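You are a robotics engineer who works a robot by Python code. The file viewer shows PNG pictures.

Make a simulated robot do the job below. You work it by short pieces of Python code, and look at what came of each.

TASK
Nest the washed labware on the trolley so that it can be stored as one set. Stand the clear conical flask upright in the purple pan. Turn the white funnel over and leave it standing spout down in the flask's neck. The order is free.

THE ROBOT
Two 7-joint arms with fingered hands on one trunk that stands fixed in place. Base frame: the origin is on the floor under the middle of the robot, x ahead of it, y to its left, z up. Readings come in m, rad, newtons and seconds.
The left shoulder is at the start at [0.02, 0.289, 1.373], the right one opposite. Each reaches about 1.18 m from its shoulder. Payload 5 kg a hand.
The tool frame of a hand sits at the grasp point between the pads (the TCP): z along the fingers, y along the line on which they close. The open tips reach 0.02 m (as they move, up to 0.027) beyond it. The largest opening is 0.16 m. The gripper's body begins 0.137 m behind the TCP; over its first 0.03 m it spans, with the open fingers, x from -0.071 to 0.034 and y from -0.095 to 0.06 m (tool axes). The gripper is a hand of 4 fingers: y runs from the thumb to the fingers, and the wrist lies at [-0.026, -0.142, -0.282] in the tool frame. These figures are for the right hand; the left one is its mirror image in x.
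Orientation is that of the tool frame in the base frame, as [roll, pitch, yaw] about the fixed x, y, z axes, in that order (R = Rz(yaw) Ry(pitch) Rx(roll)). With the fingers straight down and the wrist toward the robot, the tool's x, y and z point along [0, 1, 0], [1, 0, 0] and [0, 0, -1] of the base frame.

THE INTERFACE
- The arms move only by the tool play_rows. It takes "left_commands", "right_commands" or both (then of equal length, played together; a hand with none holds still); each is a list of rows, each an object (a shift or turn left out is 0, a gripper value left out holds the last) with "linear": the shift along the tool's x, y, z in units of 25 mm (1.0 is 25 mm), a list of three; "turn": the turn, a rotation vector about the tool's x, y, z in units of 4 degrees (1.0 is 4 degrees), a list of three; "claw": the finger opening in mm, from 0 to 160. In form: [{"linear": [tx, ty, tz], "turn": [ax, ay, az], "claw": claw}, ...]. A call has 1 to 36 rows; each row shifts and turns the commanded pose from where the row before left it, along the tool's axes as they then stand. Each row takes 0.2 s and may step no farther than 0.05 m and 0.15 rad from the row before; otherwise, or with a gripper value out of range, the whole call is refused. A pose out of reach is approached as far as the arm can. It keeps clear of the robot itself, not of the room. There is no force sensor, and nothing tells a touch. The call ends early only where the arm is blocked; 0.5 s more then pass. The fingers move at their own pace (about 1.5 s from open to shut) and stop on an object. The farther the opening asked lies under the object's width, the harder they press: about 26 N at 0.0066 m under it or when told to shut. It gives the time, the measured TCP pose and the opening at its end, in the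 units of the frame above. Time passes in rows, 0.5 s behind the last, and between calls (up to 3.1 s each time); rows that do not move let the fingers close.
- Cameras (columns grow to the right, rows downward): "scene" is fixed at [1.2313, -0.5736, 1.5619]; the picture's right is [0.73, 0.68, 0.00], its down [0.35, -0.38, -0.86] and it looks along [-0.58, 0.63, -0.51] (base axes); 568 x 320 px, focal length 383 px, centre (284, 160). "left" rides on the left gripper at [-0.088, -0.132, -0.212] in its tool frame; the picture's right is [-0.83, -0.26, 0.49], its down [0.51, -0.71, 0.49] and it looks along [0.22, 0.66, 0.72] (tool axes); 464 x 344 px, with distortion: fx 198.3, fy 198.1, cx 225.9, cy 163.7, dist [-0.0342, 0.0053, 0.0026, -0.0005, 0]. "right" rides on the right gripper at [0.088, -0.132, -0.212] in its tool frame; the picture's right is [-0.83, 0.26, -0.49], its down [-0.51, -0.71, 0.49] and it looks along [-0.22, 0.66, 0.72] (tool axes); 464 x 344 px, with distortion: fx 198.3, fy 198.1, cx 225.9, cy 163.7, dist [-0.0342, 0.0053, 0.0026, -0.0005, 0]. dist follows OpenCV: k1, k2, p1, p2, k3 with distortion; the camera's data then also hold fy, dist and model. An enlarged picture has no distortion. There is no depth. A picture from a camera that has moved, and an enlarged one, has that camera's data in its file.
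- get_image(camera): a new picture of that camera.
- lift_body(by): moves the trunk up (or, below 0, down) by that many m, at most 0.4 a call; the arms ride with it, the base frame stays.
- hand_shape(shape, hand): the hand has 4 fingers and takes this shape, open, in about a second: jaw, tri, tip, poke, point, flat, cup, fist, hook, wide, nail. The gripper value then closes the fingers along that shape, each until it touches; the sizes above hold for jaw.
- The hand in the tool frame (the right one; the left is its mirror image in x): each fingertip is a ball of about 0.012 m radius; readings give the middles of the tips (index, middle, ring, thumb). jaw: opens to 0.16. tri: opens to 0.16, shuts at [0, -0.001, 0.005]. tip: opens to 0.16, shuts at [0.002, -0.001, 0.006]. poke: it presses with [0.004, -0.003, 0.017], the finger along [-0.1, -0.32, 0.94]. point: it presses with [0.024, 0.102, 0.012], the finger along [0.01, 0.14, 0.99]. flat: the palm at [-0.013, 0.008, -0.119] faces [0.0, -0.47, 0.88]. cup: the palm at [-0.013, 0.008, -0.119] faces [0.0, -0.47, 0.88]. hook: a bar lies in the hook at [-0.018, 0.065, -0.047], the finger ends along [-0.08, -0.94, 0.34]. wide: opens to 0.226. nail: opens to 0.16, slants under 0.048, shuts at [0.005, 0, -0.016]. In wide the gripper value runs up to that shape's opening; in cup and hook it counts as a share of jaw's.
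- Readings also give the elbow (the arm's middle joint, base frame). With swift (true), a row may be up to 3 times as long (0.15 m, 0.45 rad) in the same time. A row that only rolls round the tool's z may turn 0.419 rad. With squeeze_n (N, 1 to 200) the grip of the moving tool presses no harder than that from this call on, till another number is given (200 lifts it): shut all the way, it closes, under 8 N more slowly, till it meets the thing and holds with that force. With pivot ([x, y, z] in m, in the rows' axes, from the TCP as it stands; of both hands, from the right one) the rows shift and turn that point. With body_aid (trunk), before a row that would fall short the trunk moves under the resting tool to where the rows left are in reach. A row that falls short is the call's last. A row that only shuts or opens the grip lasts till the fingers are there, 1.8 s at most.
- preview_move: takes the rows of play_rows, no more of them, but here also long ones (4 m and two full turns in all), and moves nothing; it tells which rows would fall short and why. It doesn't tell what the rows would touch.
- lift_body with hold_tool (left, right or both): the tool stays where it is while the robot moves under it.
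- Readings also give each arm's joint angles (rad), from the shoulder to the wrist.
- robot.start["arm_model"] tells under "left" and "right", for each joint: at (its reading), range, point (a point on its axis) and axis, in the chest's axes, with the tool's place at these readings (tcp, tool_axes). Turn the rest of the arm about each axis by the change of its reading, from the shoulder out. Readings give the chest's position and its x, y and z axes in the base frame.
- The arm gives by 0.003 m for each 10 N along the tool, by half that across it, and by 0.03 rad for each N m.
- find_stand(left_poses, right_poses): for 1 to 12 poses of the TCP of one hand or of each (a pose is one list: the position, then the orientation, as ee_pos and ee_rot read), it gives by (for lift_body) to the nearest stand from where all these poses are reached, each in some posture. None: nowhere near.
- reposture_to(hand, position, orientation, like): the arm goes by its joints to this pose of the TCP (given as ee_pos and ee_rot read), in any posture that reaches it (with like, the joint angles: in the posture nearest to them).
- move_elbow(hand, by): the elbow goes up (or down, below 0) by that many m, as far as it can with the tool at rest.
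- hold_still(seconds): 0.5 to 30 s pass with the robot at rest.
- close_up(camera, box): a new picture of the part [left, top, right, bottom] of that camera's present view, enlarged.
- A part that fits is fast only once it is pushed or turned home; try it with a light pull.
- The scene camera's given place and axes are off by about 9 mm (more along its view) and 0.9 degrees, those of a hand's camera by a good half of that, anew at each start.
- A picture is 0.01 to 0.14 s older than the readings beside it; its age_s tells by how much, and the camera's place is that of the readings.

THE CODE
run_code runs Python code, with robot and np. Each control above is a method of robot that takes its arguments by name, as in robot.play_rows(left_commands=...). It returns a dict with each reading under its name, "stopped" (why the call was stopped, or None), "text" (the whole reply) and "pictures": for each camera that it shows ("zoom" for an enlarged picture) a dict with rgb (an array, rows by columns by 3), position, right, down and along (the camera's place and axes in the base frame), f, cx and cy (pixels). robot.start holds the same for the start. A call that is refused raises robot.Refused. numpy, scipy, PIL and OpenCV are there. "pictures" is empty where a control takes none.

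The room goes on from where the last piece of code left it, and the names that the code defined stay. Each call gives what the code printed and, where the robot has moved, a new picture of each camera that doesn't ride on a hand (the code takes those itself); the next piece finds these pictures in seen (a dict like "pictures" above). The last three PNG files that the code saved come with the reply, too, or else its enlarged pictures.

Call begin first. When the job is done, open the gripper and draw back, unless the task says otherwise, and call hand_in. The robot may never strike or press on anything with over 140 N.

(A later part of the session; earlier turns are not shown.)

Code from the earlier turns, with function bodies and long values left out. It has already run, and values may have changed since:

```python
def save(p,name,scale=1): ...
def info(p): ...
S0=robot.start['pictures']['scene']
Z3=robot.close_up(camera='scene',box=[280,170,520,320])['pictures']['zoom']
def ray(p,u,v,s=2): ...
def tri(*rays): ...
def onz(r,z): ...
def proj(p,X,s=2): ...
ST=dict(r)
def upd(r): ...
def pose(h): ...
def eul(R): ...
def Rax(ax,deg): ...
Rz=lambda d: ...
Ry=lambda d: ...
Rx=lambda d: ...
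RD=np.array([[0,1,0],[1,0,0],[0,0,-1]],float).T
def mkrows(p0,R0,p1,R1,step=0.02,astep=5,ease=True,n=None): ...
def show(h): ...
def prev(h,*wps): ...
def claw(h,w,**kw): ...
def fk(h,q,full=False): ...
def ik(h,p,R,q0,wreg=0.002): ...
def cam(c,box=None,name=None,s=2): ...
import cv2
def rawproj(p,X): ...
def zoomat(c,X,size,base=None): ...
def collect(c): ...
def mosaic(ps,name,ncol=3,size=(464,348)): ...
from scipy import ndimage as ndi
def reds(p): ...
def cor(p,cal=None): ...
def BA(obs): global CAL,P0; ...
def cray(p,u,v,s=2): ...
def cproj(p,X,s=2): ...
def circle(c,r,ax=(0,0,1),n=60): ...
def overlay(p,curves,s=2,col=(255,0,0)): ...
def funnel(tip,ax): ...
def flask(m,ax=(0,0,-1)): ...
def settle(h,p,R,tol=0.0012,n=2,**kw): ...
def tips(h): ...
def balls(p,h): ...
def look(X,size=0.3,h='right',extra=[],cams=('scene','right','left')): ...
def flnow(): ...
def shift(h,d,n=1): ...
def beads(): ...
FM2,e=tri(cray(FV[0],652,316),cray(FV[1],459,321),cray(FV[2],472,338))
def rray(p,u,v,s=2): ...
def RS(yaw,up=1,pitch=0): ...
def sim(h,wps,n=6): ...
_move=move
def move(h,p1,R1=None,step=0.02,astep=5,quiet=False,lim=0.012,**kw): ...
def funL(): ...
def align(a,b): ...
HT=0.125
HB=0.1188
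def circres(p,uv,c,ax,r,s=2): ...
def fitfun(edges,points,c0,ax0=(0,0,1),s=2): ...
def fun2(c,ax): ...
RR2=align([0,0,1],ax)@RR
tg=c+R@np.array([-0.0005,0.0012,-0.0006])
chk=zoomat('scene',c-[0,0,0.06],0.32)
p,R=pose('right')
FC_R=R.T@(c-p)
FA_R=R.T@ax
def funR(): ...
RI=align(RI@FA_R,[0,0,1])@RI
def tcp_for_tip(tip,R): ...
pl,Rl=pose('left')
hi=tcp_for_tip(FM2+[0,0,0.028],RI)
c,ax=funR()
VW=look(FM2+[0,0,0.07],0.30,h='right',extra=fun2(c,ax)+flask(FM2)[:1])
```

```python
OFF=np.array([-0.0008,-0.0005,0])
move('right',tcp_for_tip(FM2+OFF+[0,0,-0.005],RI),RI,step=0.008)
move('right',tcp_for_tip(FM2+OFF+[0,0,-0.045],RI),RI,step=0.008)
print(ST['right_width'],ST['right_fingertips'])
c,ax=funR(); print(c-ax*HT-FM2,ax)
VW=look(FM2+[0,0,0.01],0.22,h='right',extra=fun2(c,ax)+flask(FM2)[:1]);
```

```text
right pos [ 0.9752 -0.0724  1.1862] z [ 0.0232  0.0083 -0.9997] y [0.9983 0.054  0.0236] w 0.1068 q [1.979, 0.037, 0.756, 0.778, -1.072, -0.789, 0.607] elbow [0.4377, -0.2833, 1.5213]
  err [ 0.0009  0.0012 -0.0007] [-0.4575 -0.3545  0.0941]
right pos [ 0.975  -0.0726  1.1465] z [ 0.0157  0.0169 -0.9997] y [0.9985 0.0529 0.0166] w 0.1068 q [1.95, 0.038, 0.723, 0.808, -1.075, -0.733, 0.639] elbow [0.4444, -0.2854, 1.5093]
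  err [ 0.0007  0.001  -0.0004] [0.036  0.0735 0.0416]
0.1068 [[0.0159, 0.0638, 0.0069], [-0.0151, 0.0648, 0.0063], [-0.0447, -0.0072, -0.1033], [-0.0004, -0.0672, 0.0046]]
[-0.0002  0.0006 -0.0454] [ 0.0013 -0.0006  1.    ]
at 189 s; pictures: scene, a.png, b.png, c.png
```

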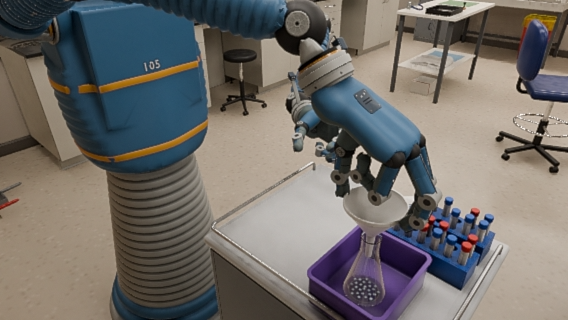

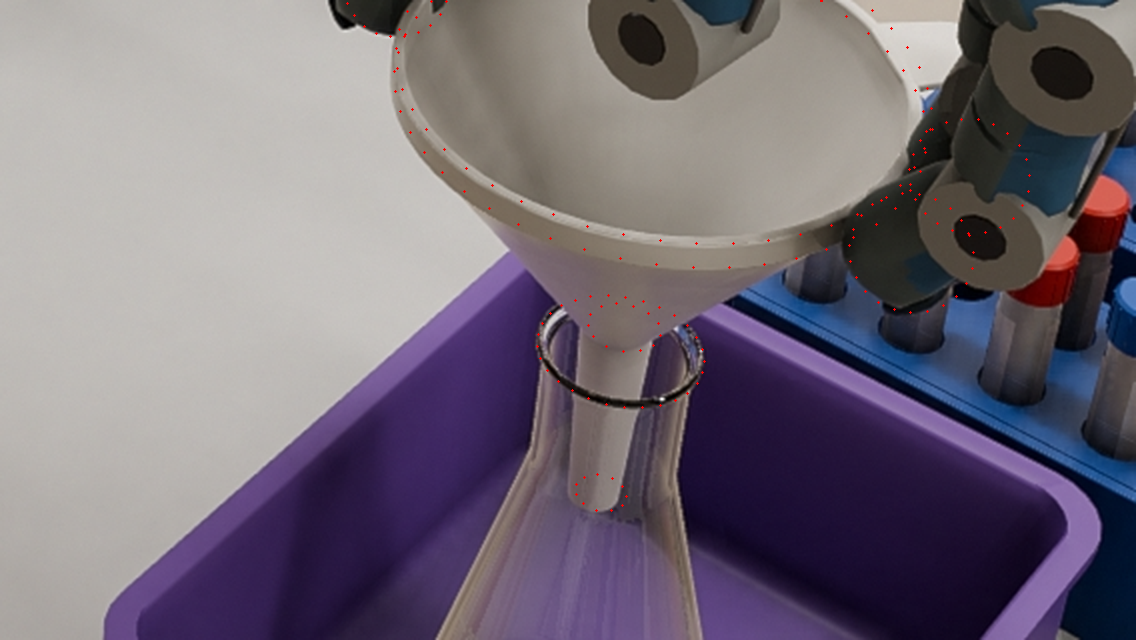

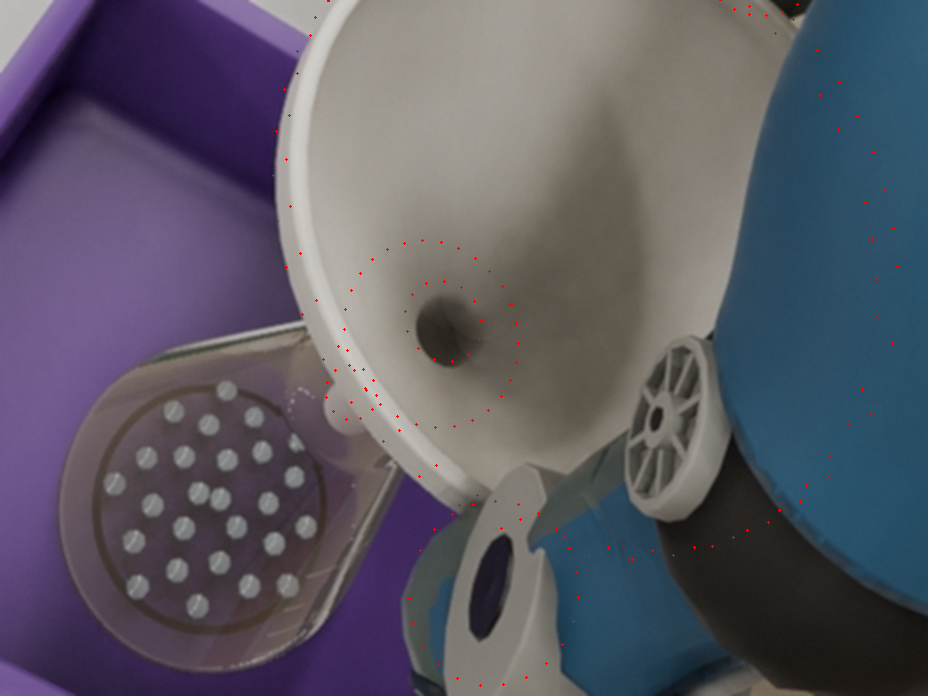

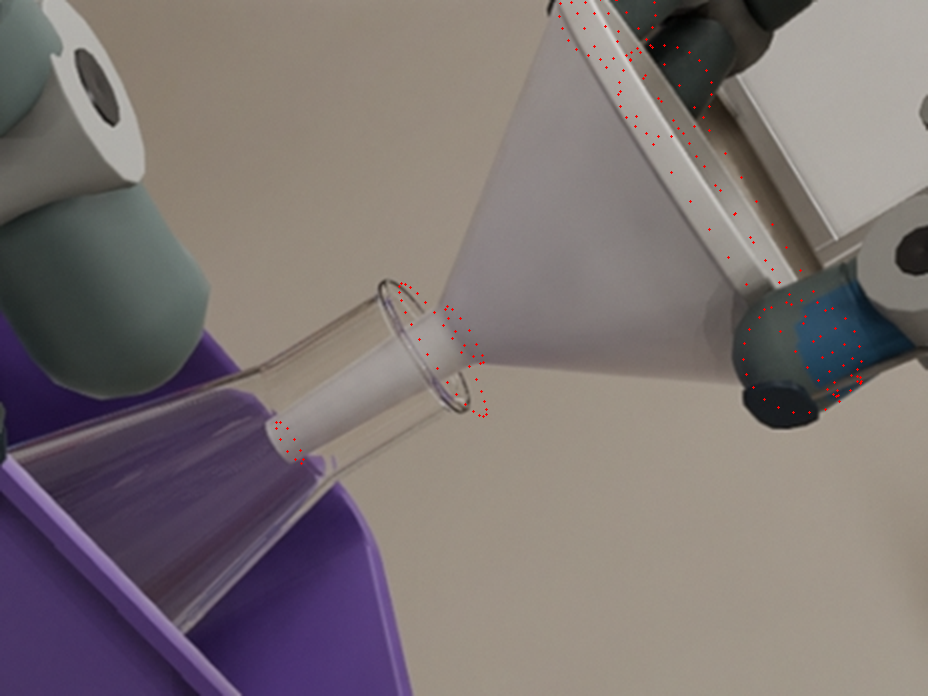

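```python
u,v=rawproj(cor(S0),FM2+[0,0,-0.02]); BOX2=[u-47,v-27,u+48,v+27]
def tiprow():
    p=cam('scene',BOX2); a=p['rgb'].astype(float)
    c,ax=funR(); uu,vv=cproj(p,c-ax*HT,1)
    col=a[:,int(uu)-4:int(uu)+5].mean(1); g=col[:,1]; lo=int(vv)-10; hi=min(int(vv)+35,319)
    d=-(np.diff(ndi.gaussian_filter1d(g,1.0)))[lo:hi]; i=int(np.argmax(d)); w=d[max(i-2,0):i+3]; 
    row=lo+(np.arange(max(i-2,0),max(i-2,0)+len(w))*w).sum()/w.sum()
    print('tip row %.1f model %.1f'%(row,vv),'tcp',pose('right')[0],'depth',round((c-ax*HT-FM2)[2],4),'w',ST['right_width']); return p,row
move('right',tcp_for_tip(FM2+[0,0,-0.056],RI),RI,step=0.004,quiet=True)
pb,r0=tiprow(); ims=[pb]
for i in range(5):
    shift('right',[0,0,-0.002]); pb,r1=tiprow(); ims.append(pb)
    if r1-r0<1.0: break
    r0=r1
mosaic(ims,'a.png',2,(568,320))
zl=zoomat('left',FM2+[0,0,0.01],0.16); save(zl,'b.png',2)
```

```text
tip row 253.1 model 237.3 tcp [ 0.9731 -0.0745  1.1389] depth -0.053 w 0.1068
tip row 256.3 model 244.7 tcp [ 0.9733 -0.0728  1.1344] depth -0.0575 w 0.1068
tip row 261.8 model 249.4 tcp [ 0.9743 -0.0734  1.1335] depth -0.0584 w 0.1068
tip row 264.9 model 255.1 tcp [ 0.9742 -0.0729  1.1305] depth -0.0614 w 0.1068
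tip row 265.0 model 254.9 tcp [ 0.9741 -0.0726  1.1303] depth -0.0616 w 0.1063
at 193 s; pictures: scene, a.png, b.png
```

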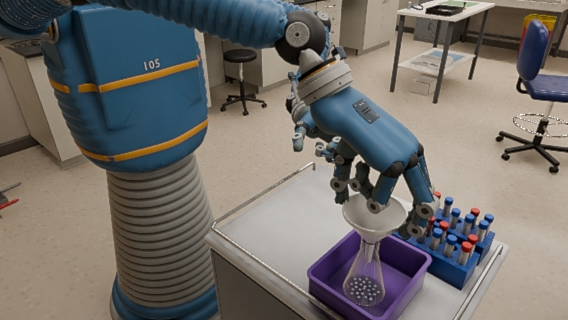

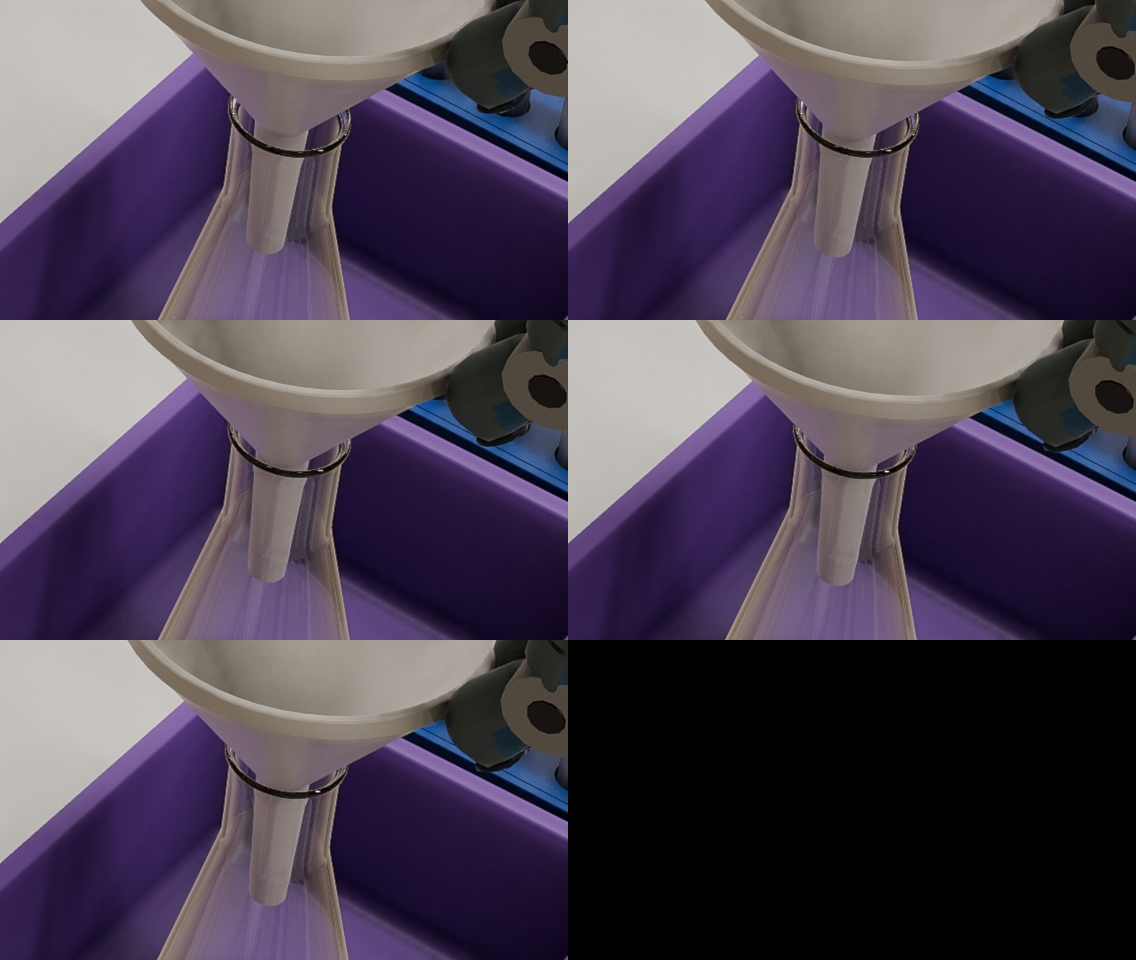

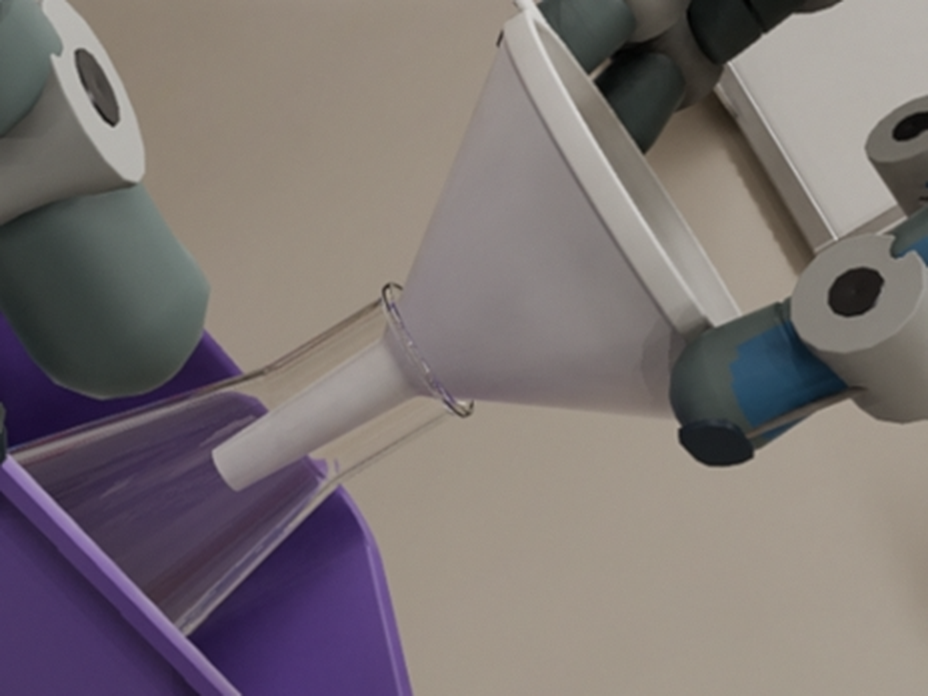

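```python
claw('right',114)
claw('right',142)
show('right')
VW=look(FM2+[0,0,0.02],0.3,h='right');
```

```text
right width 0.1149 [[0.0159, 0.0679, 0.0068], [-0.0146, 0.0686, 0.0062], [-0.045, -0.0098, -0.0893], [-0.0003, -0.0703, 0.0047]] None
right width 0.1435 [[0.0151, 0.0842, 0.0071], [-0.015, 0.0828, 0.0061], [-0.0455, -0.0105, -0.0865], [-0.0009, -0.0851, 0.0049]] None
right pos [ 0.9754 -0.0742  1.1285] z [ 0.0157  0.0169 -0.9997] y [0.9985 0.0529 0.0166] w 0.1435 q [1.925, 0.045, 0.73, 0.815, -1.112, -0.716, 0.661] elbow [0.4498, -0.2876, 1.4994]
at 195 s; pictures: scene, a.png, b.png, c.png
```

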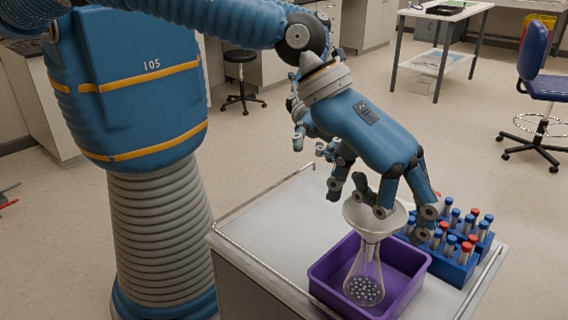

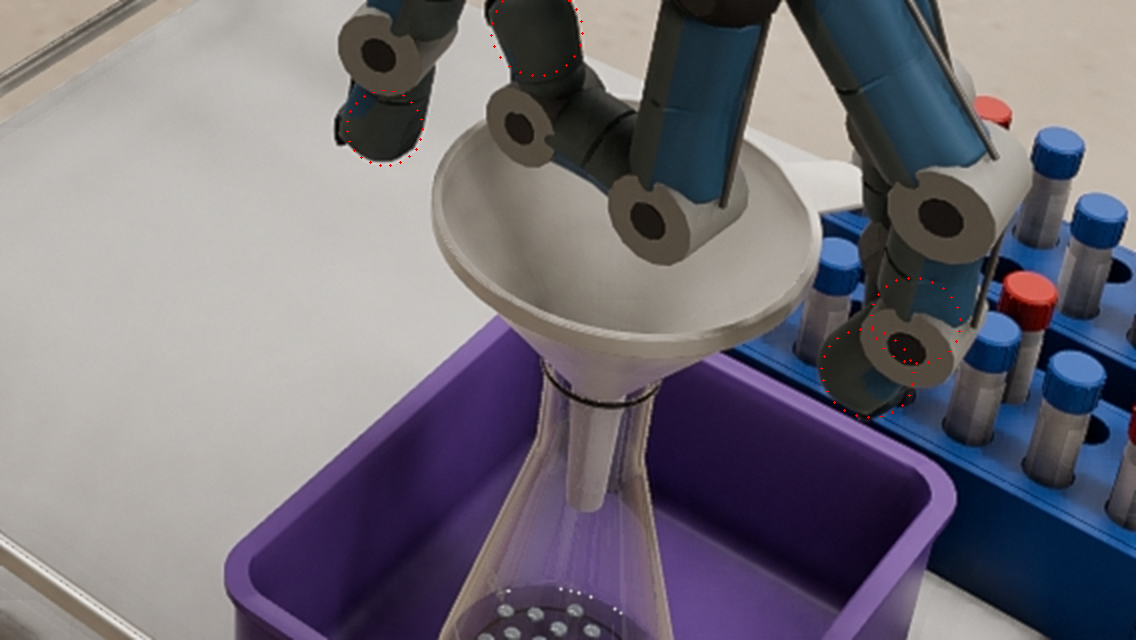

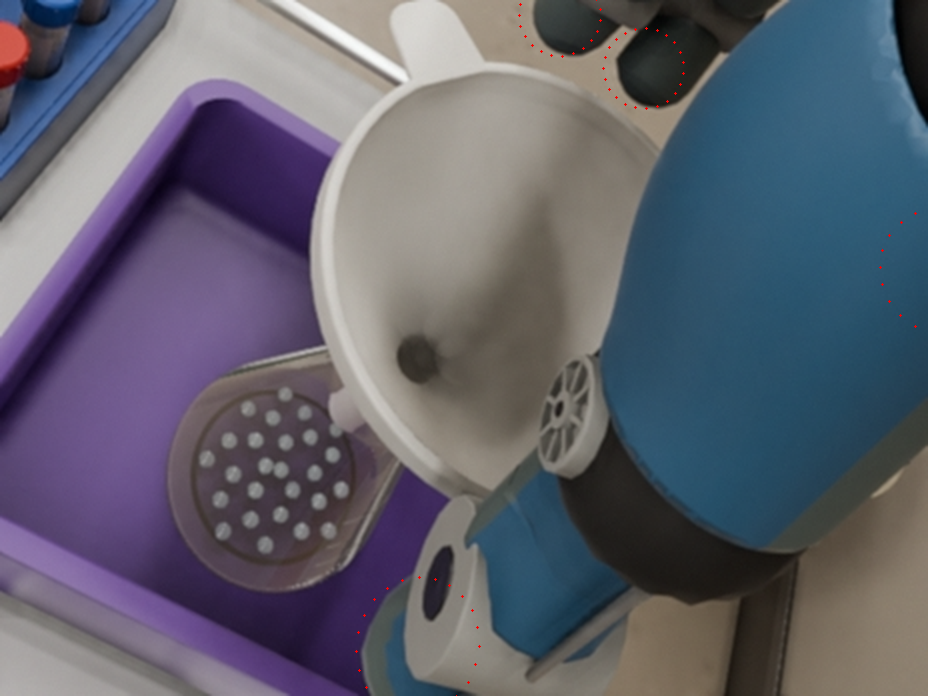

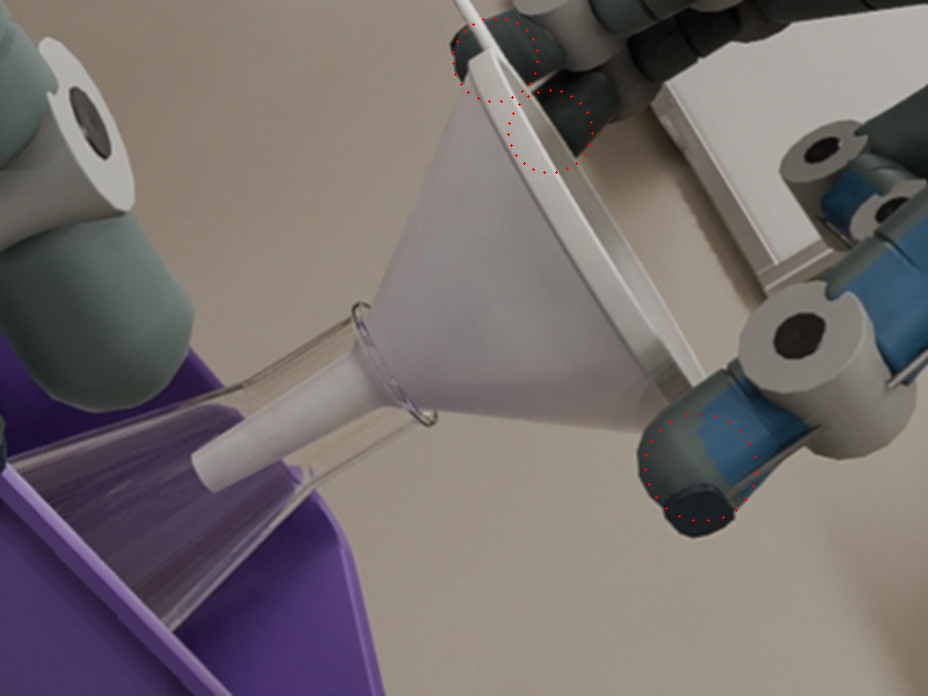

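```python
p,R=pose('right')
move('right',p+[-0.002,0,0.075],RI,step=0.01)
move('right',[0.86,-0.14,1.25],RI,step=0.02)
move('right',[0.70,-0.32,1.29],RI,step=0.025)
pl,Rl=pose('left')
move('left',pl+[-0.04,0.12,0.06],Rl,step=0.02)
A0=cam('scene',[300,180,460,320])
upd(robot.hold_still(seconds=8))
A1=cam('scene',[300,180,460,320])
print('change over 8 s',np.abs(cv2.GaussianBlur(A0['rgb'].astype(float),(0,0),1.5)-cv2.GaussianBlur(A1['rgb'].astype(float),(0,0),1.5)).max())
c1=FM2+[0,0,HT-0.0625]
VW=[zoomat(k,FM2+[0,0,0.0],0.36 if k=='scene' else 0.3) for k in ['scene','right','left']]
for p,n in zip(VW,['a.png','b.png','c.png']): overlay(p,fun2(c1,np.array([0,0,1.]))).save(n)
```

```text
right pos [ 0.9714 -0.074   1.2024] z [ 0.0157  0.0169 -0.9997] y [0.9985 0.0529 0.0166] w 0.1435 q [1.998, 0.042, 0.757, 0.78, -1.045, -0.806, 0.59] elbow [0.4344, -0.2846, 1.5292]
  err [-0.002   0.0002 -0.0011] [0.036  0.0735 0.0416]
right pos [ 0.8605 -0.1372  1.2514] z [ 0.0178  0.0188 -0.9997] y [0.9989 0.0438 0.0186] w 0.1435 q [2.32, 0.26, 0.661, 1.368, -1.182, -0.698, 0.862] elbow [0.3583, -0.3838, 1.6456]
  err [0.0005 0.0028 0.0014] [ 0.1564 -0.0356 -0.4759]
right pos [ 0.7009 -0.3223  1.2912] z [ 0.0159  0.0148 -0.9998] y [0.9986 0.0499 0.0166] w 0.1435 q [2.717, 0.672, 0.463, 1.868, -1.304, -0.7, 0.815] elbow [0.1986, -0.5539, 1.6851]
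  err [ 0.0009 -0.0023  0.0012] [-0.0783  0.0675 -0.1303]
left pos [0.6583 0.2249 1.1356] z [ 0.3715 -0.926  -0.0667] y [ 0.928   0.3725 -0.0018] w 0.057 q [1.147, 1.3, 1.436, 2.119, -1.122, 0.492, 0.757] elbow [0.1574, 0.7109, 1.2995]
  err [-0.0007 -0.0002 -0.0011] [-0.0384  0.0917  0.0033]
change over 8 s 1.7213258554105977
at 214 s; pictures: scene, a.png, b.png, c.png
```

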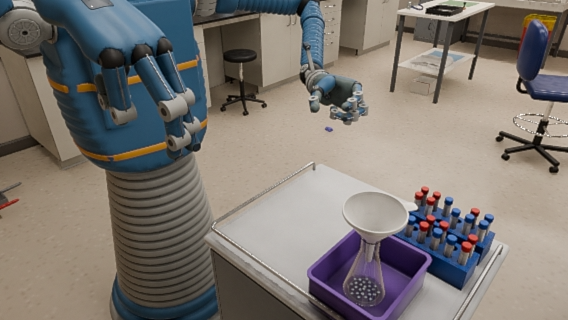

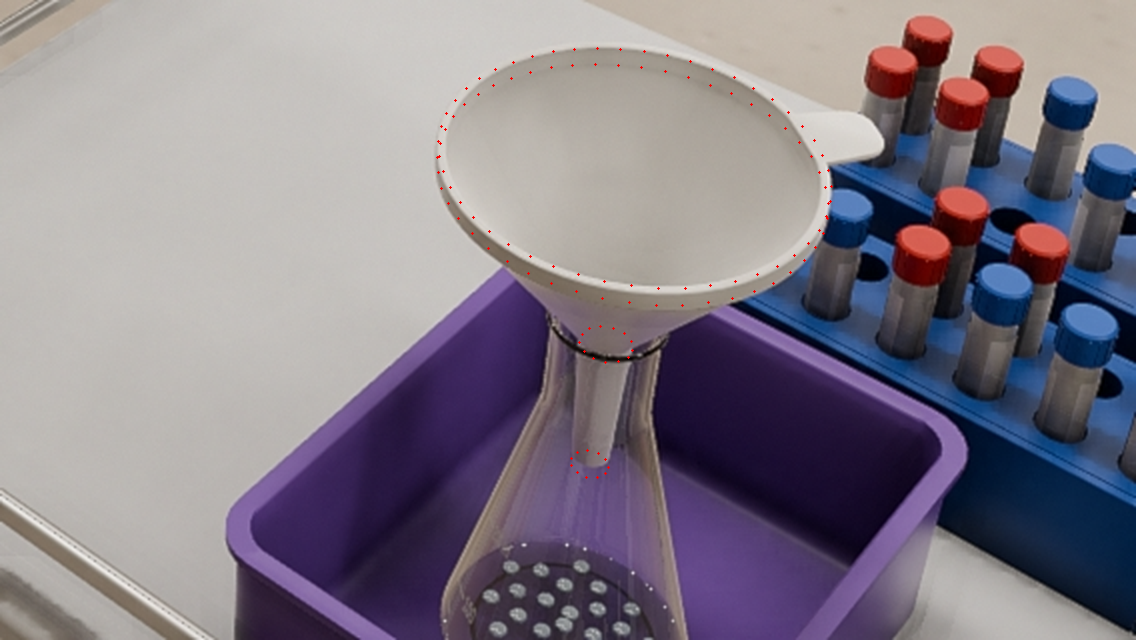

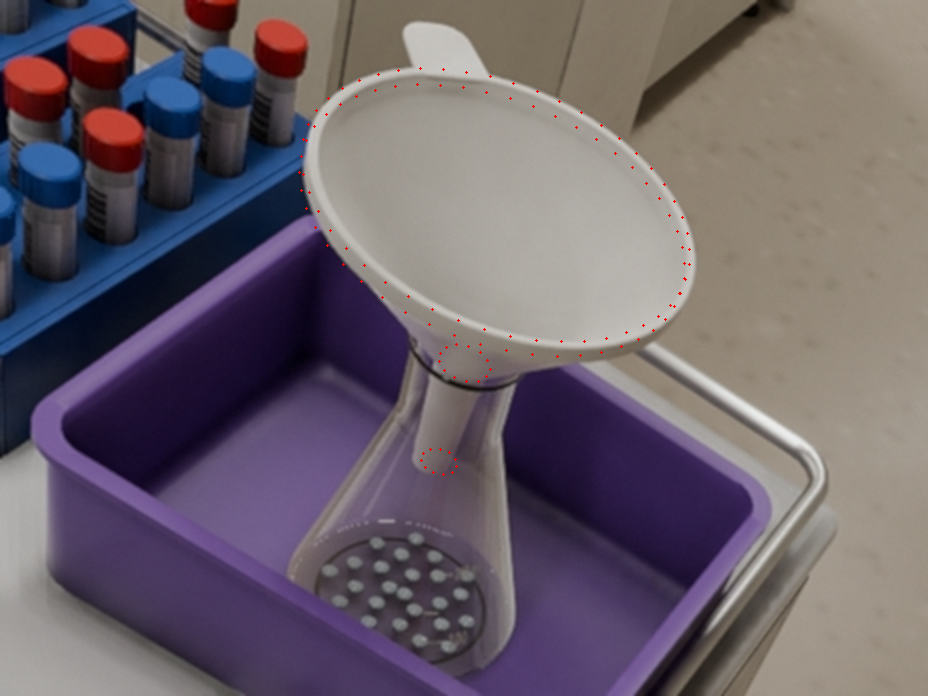

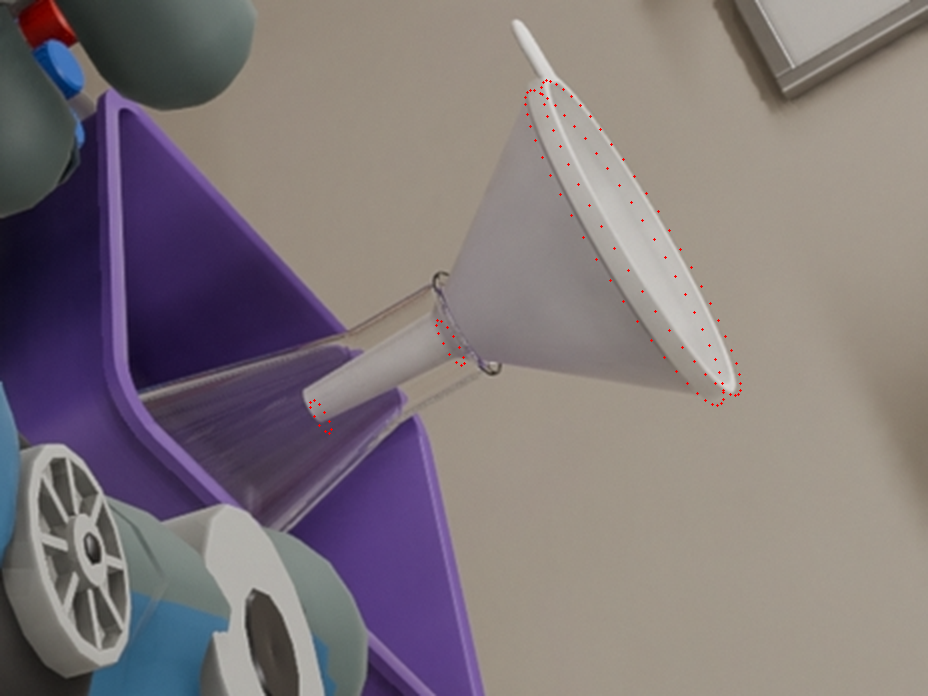

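```python
upd(robot.play_rows(left_commands=[{'claw':160}],right_commands=[{'claw':160}]))
E=cam('scene',[280,170,520,320])
mosaic([Z3,E],'a.png',2,(568,320))
r0=reds(Z3); r1=reds(E); print([round(float(min(np.linalg.norm(a[0]-b[0]) for b in r1)),1) for a in r0])
print(len(beads()[1]))
```

```text
[0.1, 0.3, 0.1, 0.1, 0.4, 0.1, 0.1, 0.1]
26
at 222 s; pictures: scene, a.png
```

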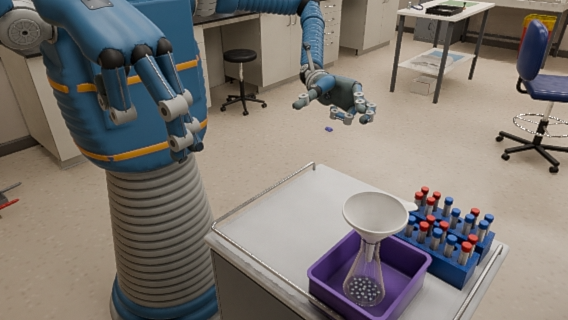

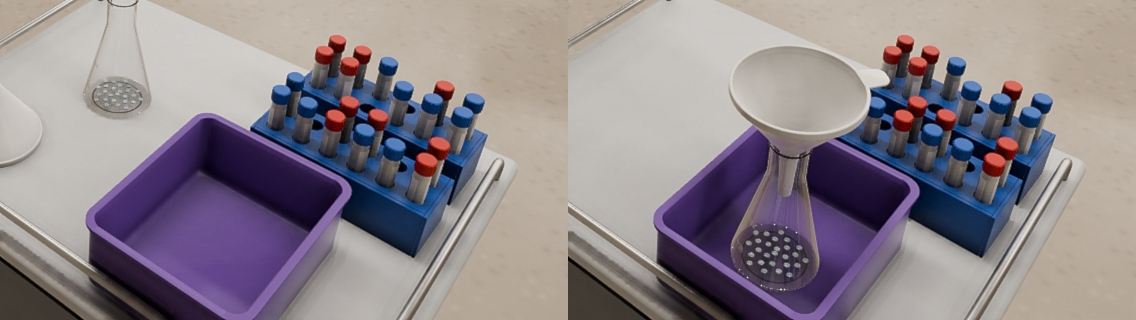

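Request:
hand_in()

```text
Handed in.
```

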